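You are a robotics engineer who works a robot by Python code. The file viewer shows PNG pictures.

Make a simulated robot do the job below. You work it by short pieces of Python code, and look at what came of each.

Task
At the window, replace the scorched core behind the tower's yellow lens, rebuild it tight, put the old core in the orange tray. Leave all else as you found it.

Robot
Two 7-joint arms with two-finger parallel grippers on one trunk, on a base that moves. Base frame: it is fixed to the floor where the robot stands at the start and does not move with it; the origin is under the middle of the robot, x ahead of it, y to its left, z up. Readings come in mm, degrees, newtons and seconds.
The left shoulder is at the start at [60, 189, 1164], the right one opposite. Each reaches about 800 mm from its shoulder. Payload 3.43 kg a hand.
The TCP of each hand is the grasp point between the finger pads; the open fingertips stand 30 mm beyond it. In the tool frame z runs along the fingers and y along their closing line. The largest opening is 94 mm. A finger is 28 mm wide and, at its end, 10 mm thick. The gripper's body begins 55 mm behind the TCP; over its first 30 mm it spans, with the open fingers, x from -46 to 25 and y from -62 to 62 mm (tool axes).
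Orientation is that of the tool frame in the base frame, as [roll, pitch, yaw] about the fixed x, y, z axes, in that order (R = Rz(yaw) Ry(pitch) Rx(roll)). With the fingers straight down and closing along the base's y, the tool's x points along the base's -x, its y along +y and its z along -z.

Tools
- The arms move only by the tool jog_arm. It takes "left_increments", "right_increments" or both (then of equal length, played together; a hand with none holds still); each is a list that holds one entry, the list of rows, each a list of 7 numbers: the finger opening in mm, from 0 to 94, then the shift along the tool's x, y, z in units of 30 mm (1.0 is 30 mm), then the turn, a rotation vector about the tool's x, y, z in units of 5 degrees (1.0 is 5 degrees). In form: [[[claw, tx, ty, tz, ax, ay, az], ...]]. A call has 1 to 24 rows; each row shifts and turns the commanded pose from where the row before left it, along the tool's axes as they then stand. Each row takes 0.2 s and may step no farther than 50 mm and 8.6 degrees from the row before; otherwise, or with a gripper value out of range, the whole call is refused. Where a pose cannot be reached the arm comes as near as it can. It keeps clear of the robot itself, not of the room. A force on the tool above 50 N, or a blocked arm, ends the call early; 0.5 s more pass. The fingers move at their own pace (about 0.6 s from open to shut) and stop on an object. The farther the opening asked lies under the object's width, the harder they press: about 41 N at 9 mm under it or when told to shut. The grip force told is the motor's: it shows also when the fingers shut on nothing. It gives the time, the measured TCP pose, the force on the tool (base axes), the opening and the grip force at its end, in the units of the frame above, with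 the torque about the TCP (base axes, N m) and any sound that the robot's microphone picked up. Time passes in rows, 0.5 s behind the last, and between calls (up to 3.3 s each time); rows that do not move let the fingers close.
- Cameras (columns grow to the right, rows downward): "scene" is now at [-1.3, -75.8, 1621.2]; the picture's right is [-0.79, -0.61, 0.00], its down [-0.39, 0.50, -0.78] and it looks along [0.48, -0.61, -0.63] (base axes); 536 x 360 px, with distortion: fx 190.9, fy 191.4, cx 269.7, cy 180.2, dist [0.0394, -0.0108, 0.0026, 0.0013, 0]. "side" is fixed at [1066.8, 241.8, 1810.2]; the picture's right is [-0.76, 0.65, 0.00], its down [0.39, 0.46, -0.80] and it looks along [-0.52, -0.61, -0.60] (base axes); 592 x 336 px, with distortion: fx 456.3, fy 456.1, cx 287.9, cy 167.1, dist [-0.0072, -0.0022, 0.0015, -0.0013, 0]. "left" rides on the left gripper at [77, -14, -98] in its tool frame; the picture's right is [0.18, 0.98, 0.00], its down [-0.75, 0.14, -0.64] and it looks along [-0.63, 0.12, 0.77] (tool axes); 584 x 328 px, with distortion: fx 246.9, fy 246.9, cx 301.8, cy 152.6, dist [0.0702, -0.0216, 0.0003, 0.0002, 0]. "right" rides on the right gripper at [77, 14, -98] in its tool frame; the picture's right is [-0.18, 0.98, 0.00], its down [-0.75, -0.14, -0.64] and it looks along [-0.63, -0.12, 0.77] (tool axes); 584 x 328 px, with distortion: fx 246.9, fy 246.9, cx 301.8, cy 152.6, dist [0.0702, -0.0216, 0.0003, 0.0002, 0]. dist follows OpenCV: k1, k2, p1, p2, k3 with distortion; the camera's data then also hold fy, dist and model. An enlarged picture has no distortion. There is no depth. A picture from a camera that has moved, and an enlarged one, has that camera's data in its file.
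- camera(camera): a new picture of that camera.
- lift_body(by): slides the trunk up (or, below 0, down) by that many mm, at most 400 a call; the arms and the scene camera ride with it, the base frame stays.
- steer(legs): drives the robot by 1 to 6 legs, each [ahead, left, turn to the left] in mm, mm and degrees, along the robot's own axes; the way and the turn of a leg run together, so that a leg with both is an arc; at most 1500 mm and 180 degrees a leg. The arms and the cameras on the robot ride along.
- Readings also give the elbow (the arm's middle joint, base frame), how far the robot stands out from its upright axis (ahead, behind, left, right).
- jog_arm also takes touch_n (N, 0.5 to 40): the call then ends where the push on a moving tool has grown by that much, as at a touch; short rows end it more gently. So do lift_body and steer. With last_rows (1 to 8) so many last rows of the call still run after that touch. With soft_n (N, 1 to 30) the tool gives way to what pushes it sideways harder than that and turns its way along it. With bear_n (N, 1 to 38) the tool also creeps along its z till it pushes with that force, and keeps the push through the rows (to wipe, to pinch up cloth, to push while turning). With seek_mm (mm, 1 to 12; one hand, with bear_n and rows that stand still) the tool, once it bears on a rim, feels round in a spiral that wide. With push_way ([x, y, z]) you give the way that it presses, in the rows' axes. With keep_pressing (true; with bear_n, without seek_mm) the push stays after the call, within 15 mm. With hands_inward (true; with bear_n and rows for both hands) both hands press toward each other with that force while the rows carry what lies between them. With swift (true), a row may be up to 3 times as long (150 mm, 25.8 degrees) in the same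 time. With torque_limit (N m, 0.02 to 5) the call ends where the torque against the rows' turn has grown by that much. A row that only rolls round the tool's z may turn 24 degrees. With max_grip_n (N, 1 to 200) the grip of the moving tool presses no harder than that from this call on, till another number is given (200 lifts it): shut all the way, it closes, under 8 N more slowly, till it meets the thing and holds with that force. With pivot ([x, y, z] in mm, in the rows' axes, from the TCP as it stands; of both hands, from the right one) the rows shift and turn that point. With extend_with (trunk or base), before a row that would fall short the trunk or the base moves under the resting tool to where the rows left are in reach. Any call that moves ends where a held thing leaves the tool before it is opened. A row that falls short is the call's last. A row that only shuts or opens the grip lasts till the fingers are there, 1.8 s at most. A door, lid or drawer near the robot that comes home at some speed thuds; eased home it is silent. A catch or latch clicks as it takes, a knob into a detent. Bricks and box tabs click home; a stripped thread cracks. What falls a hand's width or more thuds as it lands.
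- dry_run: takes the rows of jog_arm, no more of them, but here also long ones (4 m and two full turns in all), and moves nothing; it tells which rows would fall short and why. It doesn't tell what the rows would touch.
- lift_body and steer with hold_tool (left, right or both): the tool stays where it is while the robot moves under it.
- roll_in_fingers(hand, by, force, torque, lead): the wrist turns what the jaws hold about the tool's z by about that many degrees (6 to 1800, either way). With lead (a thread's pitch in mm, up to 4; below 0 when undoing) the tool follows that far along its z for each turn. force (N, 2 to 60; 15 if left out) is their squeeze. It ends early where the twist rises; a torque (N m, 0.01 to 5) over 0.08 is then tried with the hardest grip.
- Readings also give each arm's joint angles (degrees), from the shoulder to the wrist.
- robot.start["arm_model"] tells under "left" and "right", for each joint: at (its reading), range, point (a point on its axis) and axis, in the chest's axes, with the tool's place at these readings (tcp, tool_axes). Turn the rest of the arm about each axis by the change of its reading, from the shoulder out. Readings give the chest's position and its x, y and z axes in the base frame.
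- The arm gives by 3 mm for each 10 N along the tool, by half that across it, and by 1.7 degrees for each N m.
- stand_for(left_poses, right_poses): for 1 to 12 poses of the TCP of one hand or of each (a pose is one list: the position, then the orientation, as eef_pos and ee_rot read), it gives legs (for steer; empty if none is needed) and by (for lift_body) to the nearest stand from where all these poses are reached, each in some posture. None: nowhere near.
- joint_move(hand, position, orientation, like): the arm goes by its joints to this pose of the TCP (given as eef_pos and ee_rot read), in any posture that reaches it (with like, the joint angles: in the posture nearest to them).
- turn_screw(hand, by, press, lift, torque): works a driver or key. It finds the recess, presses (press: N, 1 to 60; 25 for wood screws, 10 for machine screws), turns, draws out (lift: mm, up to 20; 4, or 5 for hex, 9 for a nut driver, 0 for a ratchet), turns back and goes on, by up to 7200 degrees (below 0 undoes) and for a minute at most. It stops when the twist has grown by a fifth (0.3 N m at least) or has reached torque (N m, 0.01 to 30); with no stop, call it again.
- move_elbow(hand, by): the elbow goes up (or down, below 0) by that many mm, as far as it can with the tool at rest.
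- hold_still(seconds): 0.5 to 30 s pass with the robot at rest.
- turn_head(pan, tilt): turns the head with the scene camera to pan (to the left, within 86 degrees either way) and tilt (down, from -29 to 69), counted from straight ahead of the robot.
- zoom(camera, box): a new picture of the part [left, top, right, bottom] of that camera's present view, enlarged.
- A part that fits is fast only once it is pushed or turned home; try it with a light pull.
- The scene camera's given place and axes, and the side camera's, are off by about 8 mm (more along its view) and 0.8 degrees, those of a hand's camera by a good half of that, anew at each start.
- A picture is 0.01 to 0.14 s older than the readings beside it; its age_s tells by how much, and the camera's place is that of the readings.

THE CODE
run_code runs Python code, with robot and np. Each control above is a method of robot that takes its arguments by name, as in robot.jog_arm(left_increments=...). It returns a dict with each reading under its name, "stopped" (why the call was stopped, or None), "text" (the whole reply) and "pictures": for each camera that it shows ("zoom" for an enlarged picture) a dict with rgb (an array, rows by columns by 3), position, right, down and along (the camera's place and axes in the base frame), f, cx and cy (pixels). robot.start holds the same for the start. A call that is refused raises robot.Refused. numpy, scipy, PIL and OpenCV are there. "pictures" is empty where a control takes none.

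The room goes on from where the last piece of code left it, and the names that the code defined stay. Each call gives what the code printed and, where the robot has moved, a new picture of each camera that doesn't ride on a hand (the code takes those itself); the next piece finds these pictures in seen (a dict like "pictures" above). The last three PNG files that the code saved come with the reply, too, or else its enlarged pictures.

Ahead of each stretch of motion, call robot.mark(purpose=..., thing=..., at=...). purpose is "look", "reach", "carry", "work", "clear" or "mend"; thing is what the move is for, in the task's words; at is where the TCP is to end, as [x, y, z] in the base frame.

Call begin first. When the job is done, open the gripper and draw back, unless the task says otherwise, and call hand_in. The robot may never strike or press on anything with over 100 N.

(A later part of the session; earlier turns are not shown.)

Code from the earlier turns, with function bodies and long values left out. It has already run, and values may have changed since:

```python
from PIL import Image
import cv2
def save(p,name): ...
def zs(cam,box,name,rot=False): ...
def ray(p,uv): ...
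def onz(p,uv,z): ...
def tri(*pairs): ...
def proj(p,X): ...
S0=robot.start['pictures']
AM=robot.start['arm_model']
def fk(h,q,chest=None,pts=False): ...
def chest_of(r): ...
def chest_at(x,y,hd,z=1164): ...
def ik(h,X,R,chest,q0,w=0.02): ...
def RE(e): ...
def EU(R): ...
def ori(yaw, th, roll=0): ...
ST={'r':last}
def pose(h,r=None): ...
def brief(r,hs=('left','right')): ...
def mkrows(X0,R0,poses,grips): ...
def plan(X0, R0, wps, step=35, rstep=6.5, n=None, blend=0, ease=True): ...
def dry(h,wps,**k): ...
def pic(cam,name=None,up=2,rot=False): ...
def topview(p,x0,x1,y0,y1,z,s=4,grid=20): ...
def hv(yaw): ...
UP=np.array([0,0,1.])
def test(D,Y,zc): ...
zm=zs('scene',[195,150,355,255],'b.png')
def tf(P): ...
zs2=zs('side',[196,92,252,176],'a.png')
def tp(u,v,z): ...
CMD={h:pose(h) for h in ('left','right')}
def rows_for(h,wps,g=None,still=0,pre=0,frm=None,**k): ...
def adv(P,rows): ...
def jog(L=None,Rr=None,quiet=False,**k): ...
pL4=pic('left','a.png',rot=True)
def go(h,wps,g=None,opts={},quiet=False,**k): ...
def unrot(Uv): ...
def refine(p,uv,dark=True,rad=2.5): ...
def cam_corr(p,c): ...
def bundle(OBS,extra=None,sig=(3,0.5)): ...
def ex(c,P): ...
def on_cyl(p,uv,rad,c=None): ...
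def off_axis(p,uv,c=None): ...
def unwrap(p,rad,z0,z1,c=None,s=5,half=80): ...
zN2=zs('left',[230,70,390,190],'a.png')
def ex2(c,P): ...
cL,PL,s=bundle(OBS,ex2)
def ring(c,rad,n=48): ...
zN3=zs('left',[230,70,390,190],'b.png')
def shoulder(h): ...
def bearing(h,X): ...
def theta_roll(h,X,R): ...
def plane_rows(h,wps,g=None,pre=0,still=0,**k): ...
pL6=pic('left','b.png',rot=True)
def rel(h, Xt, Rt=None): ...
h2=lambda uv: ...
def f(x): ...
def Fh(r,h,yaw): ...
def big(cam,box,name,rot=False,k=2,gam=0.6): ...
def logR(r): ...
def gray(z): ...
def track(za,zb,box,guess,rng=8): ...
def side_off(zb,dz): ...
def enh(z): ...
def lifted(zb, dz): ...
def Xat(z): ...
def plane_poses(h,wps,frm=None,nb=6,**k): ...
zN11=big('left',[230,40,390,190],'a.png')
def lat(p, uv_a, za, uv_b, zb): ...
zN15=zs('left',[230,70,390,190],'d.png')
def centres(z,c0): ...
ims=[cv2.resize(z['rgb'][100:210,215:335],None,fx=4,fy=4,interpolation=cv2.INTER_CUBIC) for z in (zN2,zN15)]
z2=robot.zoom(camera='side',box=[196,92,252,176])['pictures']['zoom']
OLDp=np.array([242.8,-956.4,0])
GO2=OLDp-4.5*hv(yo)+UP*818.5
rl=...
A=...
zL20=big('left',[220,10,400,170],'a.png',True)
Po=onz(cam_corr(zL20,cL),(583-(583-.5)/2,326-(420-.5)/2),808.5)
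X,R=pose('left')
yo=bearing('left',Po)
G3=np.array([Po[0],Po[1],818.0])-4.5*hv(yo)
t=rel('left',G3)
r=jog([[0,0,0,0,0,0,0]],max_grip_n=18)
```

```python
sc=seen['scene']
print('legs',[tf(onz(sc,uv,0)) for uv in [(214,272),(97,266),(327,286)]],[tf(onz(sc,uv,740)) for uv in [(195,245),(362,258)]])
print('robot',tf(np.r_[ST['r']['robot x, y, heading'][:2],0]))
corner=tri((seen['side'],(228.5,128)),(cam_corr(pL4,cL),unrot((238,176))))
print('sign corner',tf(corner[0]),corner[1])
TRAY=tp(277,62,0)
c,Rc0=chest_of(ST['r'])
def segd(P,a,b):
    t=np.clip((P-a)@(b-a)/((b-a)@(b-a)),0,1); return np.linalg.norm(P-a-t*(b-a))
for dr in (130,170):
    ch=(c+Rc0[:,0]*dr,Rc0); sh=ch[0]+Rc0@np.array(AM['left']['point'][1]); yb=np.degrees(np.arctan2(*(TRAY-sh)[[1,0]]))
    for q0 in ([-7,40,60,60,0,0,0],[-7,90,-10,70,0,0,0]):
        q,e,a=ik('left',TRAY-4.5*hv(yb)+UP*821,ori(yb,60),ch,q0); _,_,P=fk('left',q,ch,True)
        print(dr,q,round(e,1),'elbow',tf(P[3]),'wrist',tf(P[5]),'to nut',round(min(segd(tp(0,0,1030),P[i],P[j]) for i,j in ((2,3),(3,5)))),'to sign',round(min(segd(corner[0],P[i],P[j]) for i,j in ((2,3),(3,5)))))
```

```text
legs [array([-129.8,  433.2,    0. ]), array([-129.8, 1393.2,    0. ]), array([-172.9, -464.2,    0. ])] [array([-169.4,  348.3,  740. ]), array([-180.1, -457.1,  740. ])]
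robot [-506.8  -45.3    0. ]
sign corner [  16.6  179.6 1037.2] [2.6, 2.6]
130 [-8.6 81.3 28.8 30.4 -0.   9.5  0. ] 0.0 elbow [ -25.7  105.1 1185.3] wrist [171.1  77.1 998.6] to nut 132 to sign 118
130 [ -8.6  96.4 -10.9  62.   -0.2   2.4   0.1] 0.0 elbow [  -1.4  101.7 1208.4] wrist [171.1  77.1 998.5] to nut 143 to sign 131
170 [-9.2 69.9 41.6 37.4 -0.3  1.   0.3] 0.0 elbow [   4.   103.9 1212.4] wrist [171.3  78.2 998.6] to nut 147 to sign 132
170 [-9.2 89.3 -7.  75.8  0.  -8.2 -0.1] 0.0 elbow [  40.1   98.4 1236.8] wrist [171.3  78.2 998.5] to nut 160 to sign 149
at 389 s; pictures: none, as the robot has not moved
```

```python
robot.mark(purpose='carry',thing='old scorched core',at=[float(TRAY[0]),float(TRAY[1]),821.0])
X,R=CMD['left']
rl=plane_rows('left',[(X+UP*50,60,0),(tp(-85,80,1100),60,0)],blend=20,step=32)
t=robot.dry_run(left_increments=[rl])['text']; print(len(rl),t); assert 'every row' in t
r=jog(rl)
assert r['stopped'] is None and r['left_gripper_width']>20
r=robot.steer(legs=[[150,0,0]]); ST['r']=r; brief(r)
for h in ('left','right'): CMD[h]=pose(h)
yb=bearing('left',TRAY); GT=TRAY-4.5*hv(yb)+UP*821
rl=plane_rows('left',[(GT-45*hv(yb)+UP*200,60,0),(GT+UP*70,60,0),(GT+UP*40,60,0)],blend=30,step=30,still=1)
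t=robot.dry_run(left_increments=[rl])['text']; print(len(rl),t)
A=CMD['left']
for a in rl: A=adv(A,[a]); print(tf(A[0]),end=' ')
```

```text
11 every row is in reach
t 391.6 stopped None
left [283.9, -885.0, 1101.0] [-179.9, 30.1, 153.0] F [0.5, 0.4, 0.1] T [0.0, 0.02, -0.02] w 24.8 g 15.6 q [-10.6, -2.9, 41.2, 116.9, -0.2, -5.5, 0.3]
chest [-152.7, -882.6, 1248.3] [-155.1, -882.4, -16.5] ["left joints allow a turn about the tool's z of: [330.0, -330.0]"]
  err left [-1.   0.9  1. ] [-0.1 -0.   0.2]
t 393.5 stopped None
left [431.4, -927.5, 1100.0] [-179.9, 30.0, 153.0] F [-0.1, -0.8, -0.3] T [0.0, 0.01, -0.01] w 24.8 g 15.6 q [-10.5, -2.8, 41.2, 116.9, -0.7, -5.4, 0.6]
right [303.9, -1286.7, 1000.1] [-179.5, 59.9, 158.4] F [1.1, -0.3, 0.5] T [0.01, 0.01, 0.0] w 84.0 g 0.0 q [17.7, 17.3, 69.2, 108.7, -10.8, -74.9, -3.5]
chest [-4.7, -925.6, 1247.9] [-7.0, -925.0, -16.4] []
15 every row is in reach
[  78.5   82.1 1094.5] [  99.8   80.3 1084. ] [ 124.9   78.2 1071.7] [ 149.9   76.  1059.4] [ 175.    73.9 1047.1] [ 200.1   71.8 1034.7] [ 221.3   69.8 1019. ] [235.8  68.2 997.4] [245.1  66.8 971.2] [254.2  65.4 944.7] [263.2  64.1 918.2] [269.8  63.1 891.3] [272.6  62.7 870.8] [272.6  62.7 861. ] [272.6  62.7 861. ]
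at 394 s; pictures: scene, side
```

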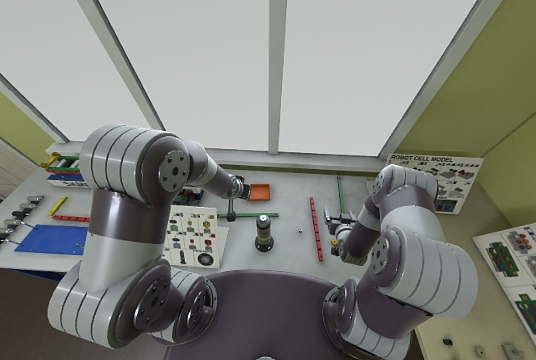

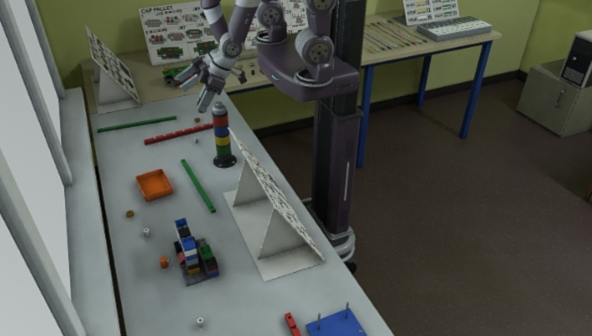

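```python
assert 'every row' in t
r=jog(rl)
pL20=pic('left','a.png',rot=True)
zS22=big('side',[120,130,200,215],'b.png')
```

```text
t 396.8 stopped None
left [621.0, -1008.8, 861.7] [-179.9, 30.2, 154.4] F [-0.2, 0.3, 0.1] T [-0.01, -0.01, 0.0] w 24.8 g 16.4 q [-8.9, 66.0, 33.6, 48.3, 7.3, 1.8, -7.5]
chest [-5.2, -925.6, 1248.0] [-7.2, -924.9, -16.4] ["left joints allow a turn about the tool's z of: [330.0, -330.0]"]
  err left [-0.8 -1.7  0.7] [-0.2 -0.1 -0.1]
at 397 s; pictures: scene, side, a.png, b.png
```

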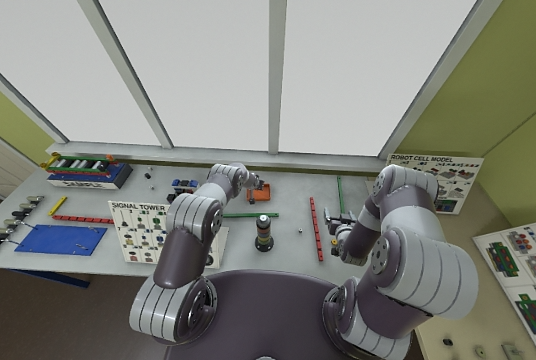

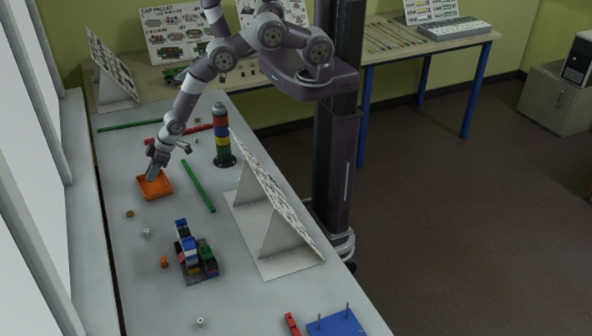

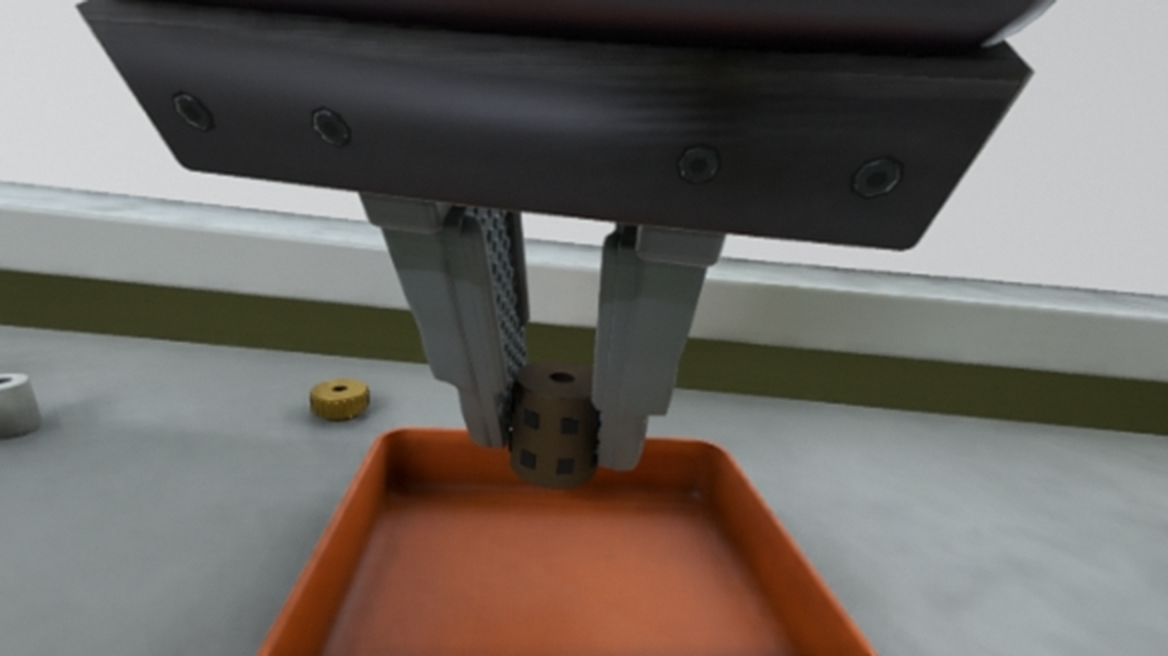

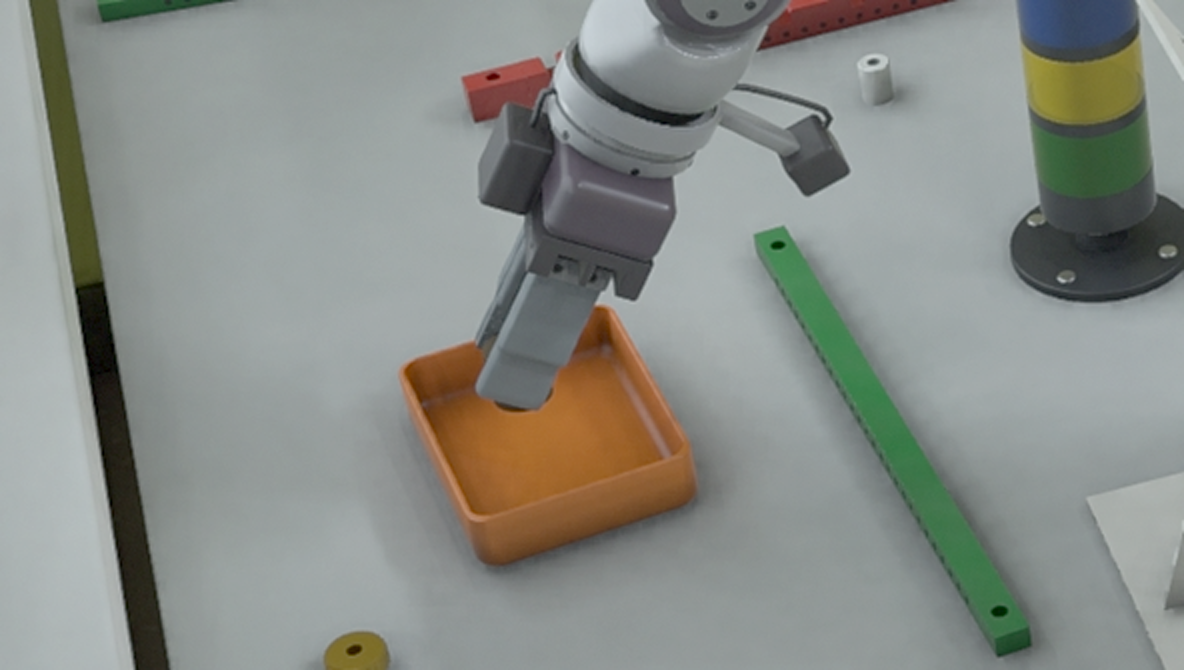

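```python
Xc_,Rc_=CMD['left']
ps=[(np.array([Xc_[0],Xc_[1],z]),Rc_) for z in (852,842,833,828,825,822,819,816)]
rl=mkrows(Xc_,Rc_,ps,[0]*len(ps)); t=robot.dry_run(left_increments=[rl])['text']; print(t); assert 'every row' in t
r=jog(rl,touch_n=2.5)
pL21=pic('left','a.png',rot=True)
```

```text
every row is in reach
t 399.4 stopped stopped in row 8 (left hand): the force on the tool changed by as much as was asked; the commanded pose now lies on the row's line, as far along as the tool got
left [620.8, -1007.4, 822.2] [-180.0, 30.1, 154.5] F [1.2, 0.1, -0.2] T [0.01, 0.02, 0.02] w 24.8 g 15.8 q [-8.9, 75.2, 30.0, 43.0, 6.7, 1.5, -6.9]
chest [-5.0, -925.7, 1247.9] [-7.2, -924.9, -16.4] ["left joints allow a turn about the tool's z of: [330.0, -330.0]", "stopped in row 8 (left hand): the force on the tool changed by as much as was asked; the commanded pose now lies on the row's line, as far along as the tool got"]
  err left [0. 0. 0.] [0. 0. 0.]
at 399 s; pictures: scene, side, a.png
```

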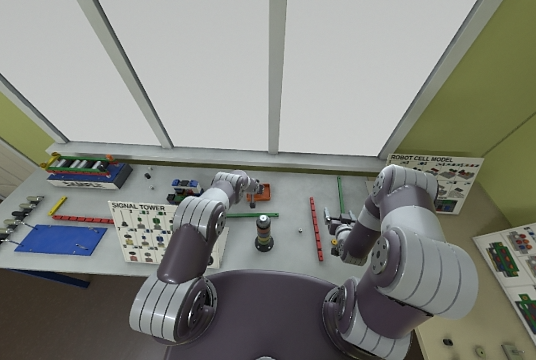

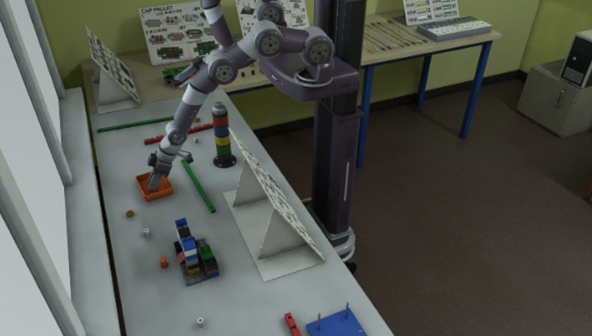

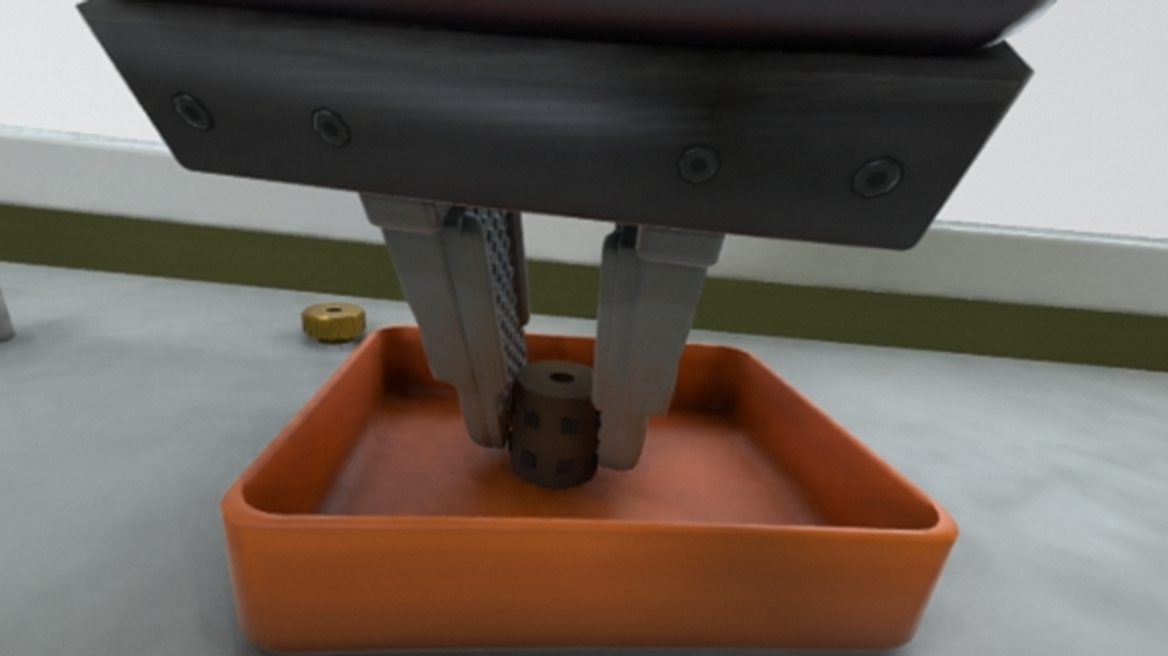

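```python
X,R=CMD['left']; END=tp(125,80,1130)
rl=plane_rows('left',[(X+UP*60-8*hv(yb),60,0),(X+UP*190-45*hv(yb),60,0),(END,60,0)],g=[46]*6+[60,75,90],pre=2,blend=25,step=30)
t=robot.dry_run(left_increments=[rl])['text']; print(len(rl),t); assert 'every row' in t
robot.mark(purpose='clear',thing='old scorched core',at=[float(a) for a in END])
r=jog(rl)
zF=big('side',[120,90,270,215],'a.png',gam=0.8)
zG=big('scene',[205,160,345,265],'b.png',gam=0.9)
now=robot.camera(camera='side')['pictures']['side']
Image.fromarray(cv2.resize(np.hstack([S0['side']['rgb'][:,60:360],now['rgb'][:,60:360]]),None,fx=2,fy=2,interpolation=cv2.INTER_CUBIC)).save('c.png')
```

```text
16 every row is in reach
t 403.7 stopped None
left [487.4, -946.7, 1130.4] [-179.9, 30.0, 153.8] F [-0.5, 0.1, 0.0] T [0.0, 0.01, -0.02] w 89.9 g 0.0 q [-9.3, 0.7, 40.5, 101.6, 3.0, 7.3, -3.3]
chest [-6.1, -925.7, 1247.9] [-7.2, -924.9, -16.4] ["left joints allow a turn about the tool's z of: [170.0, -330.0]"]
  err left [1.7 0.6 0.4] [-0.1  0.  -0.1]
at 404 s; pictures: scene, side, a.png, b.png, c.png
```

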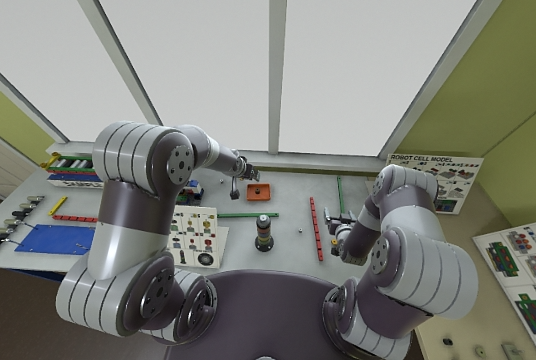

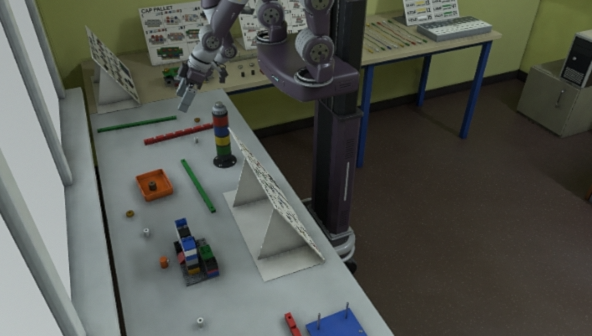

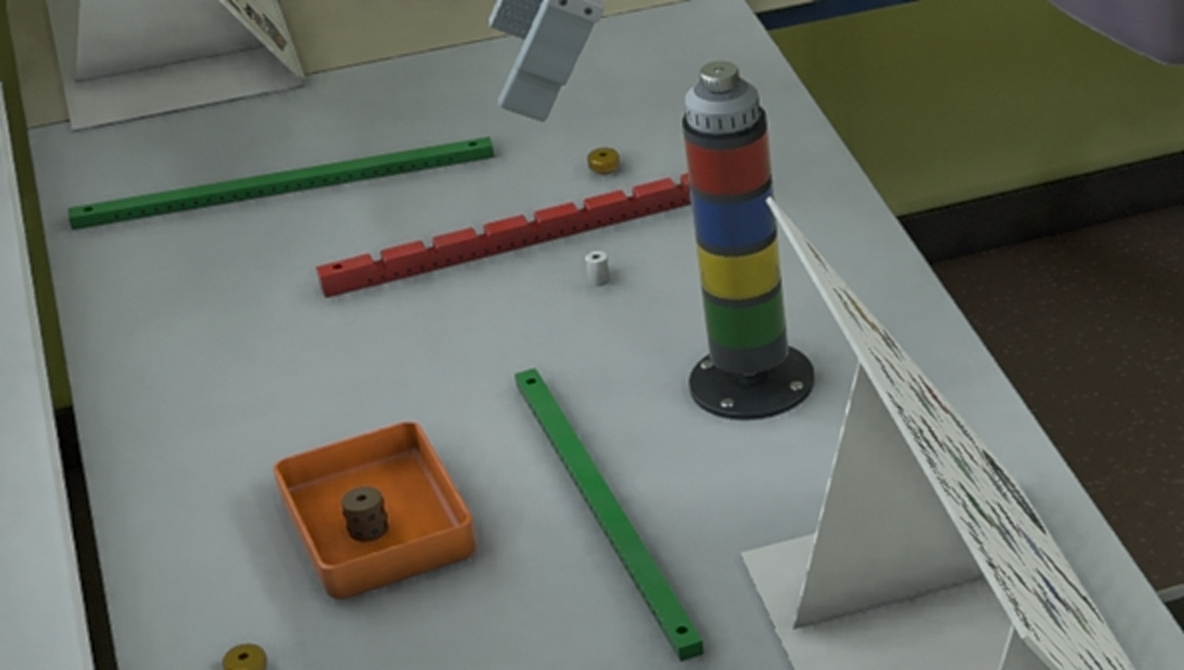

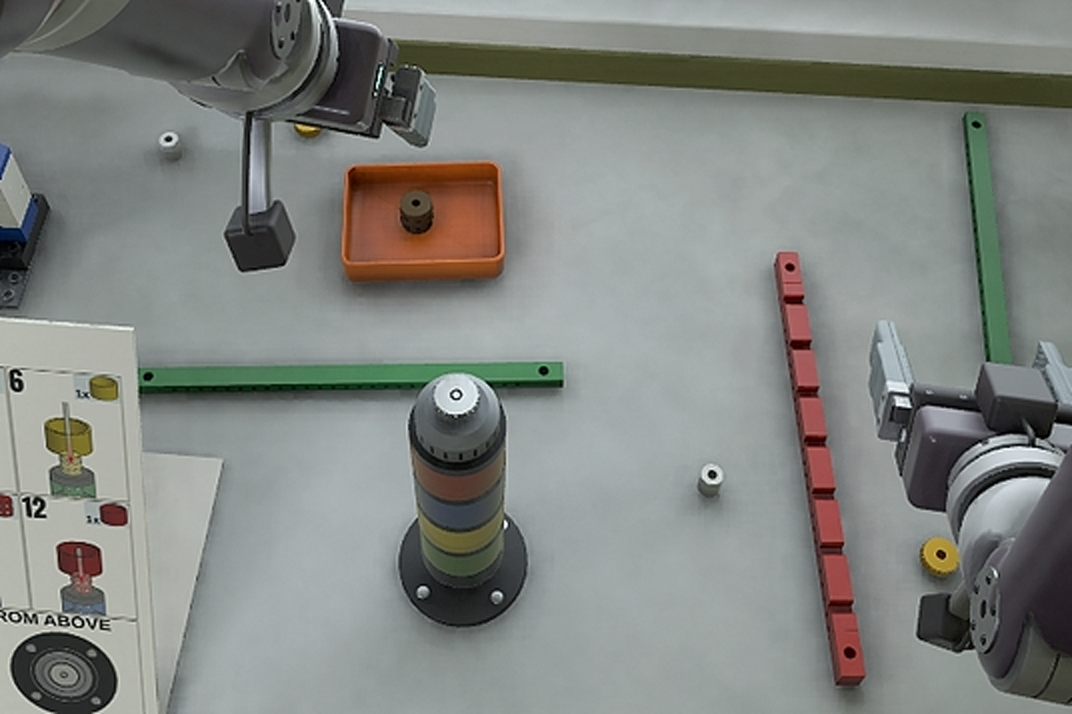

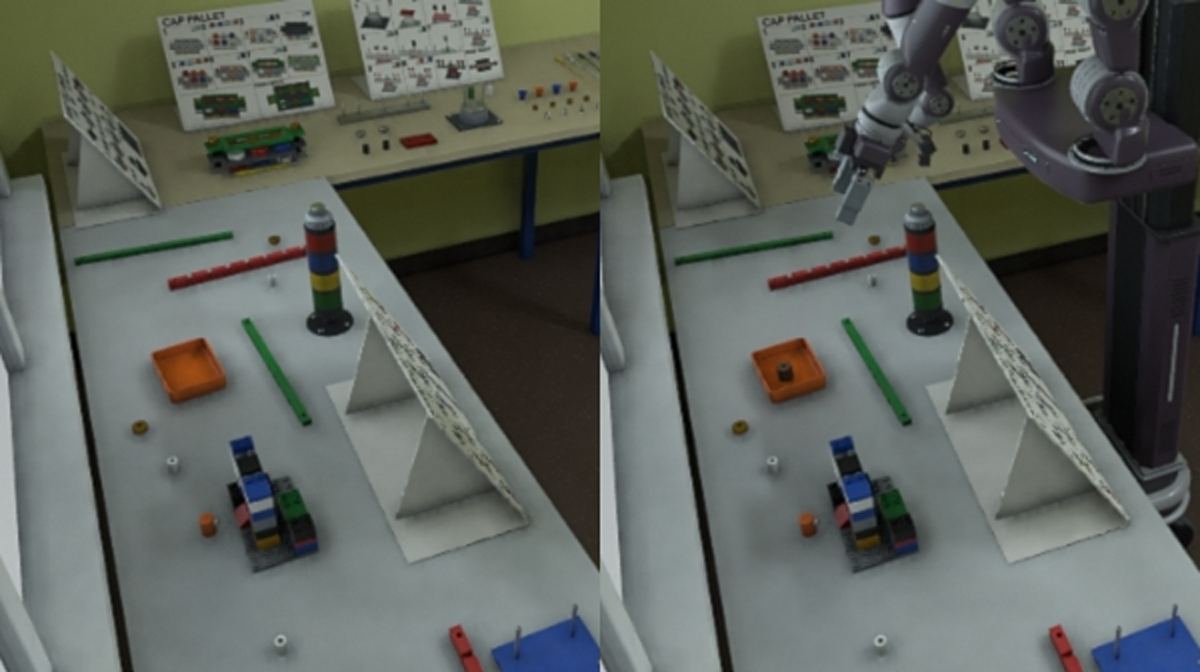

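Request:
hand_in()

```text
Handed in.
```

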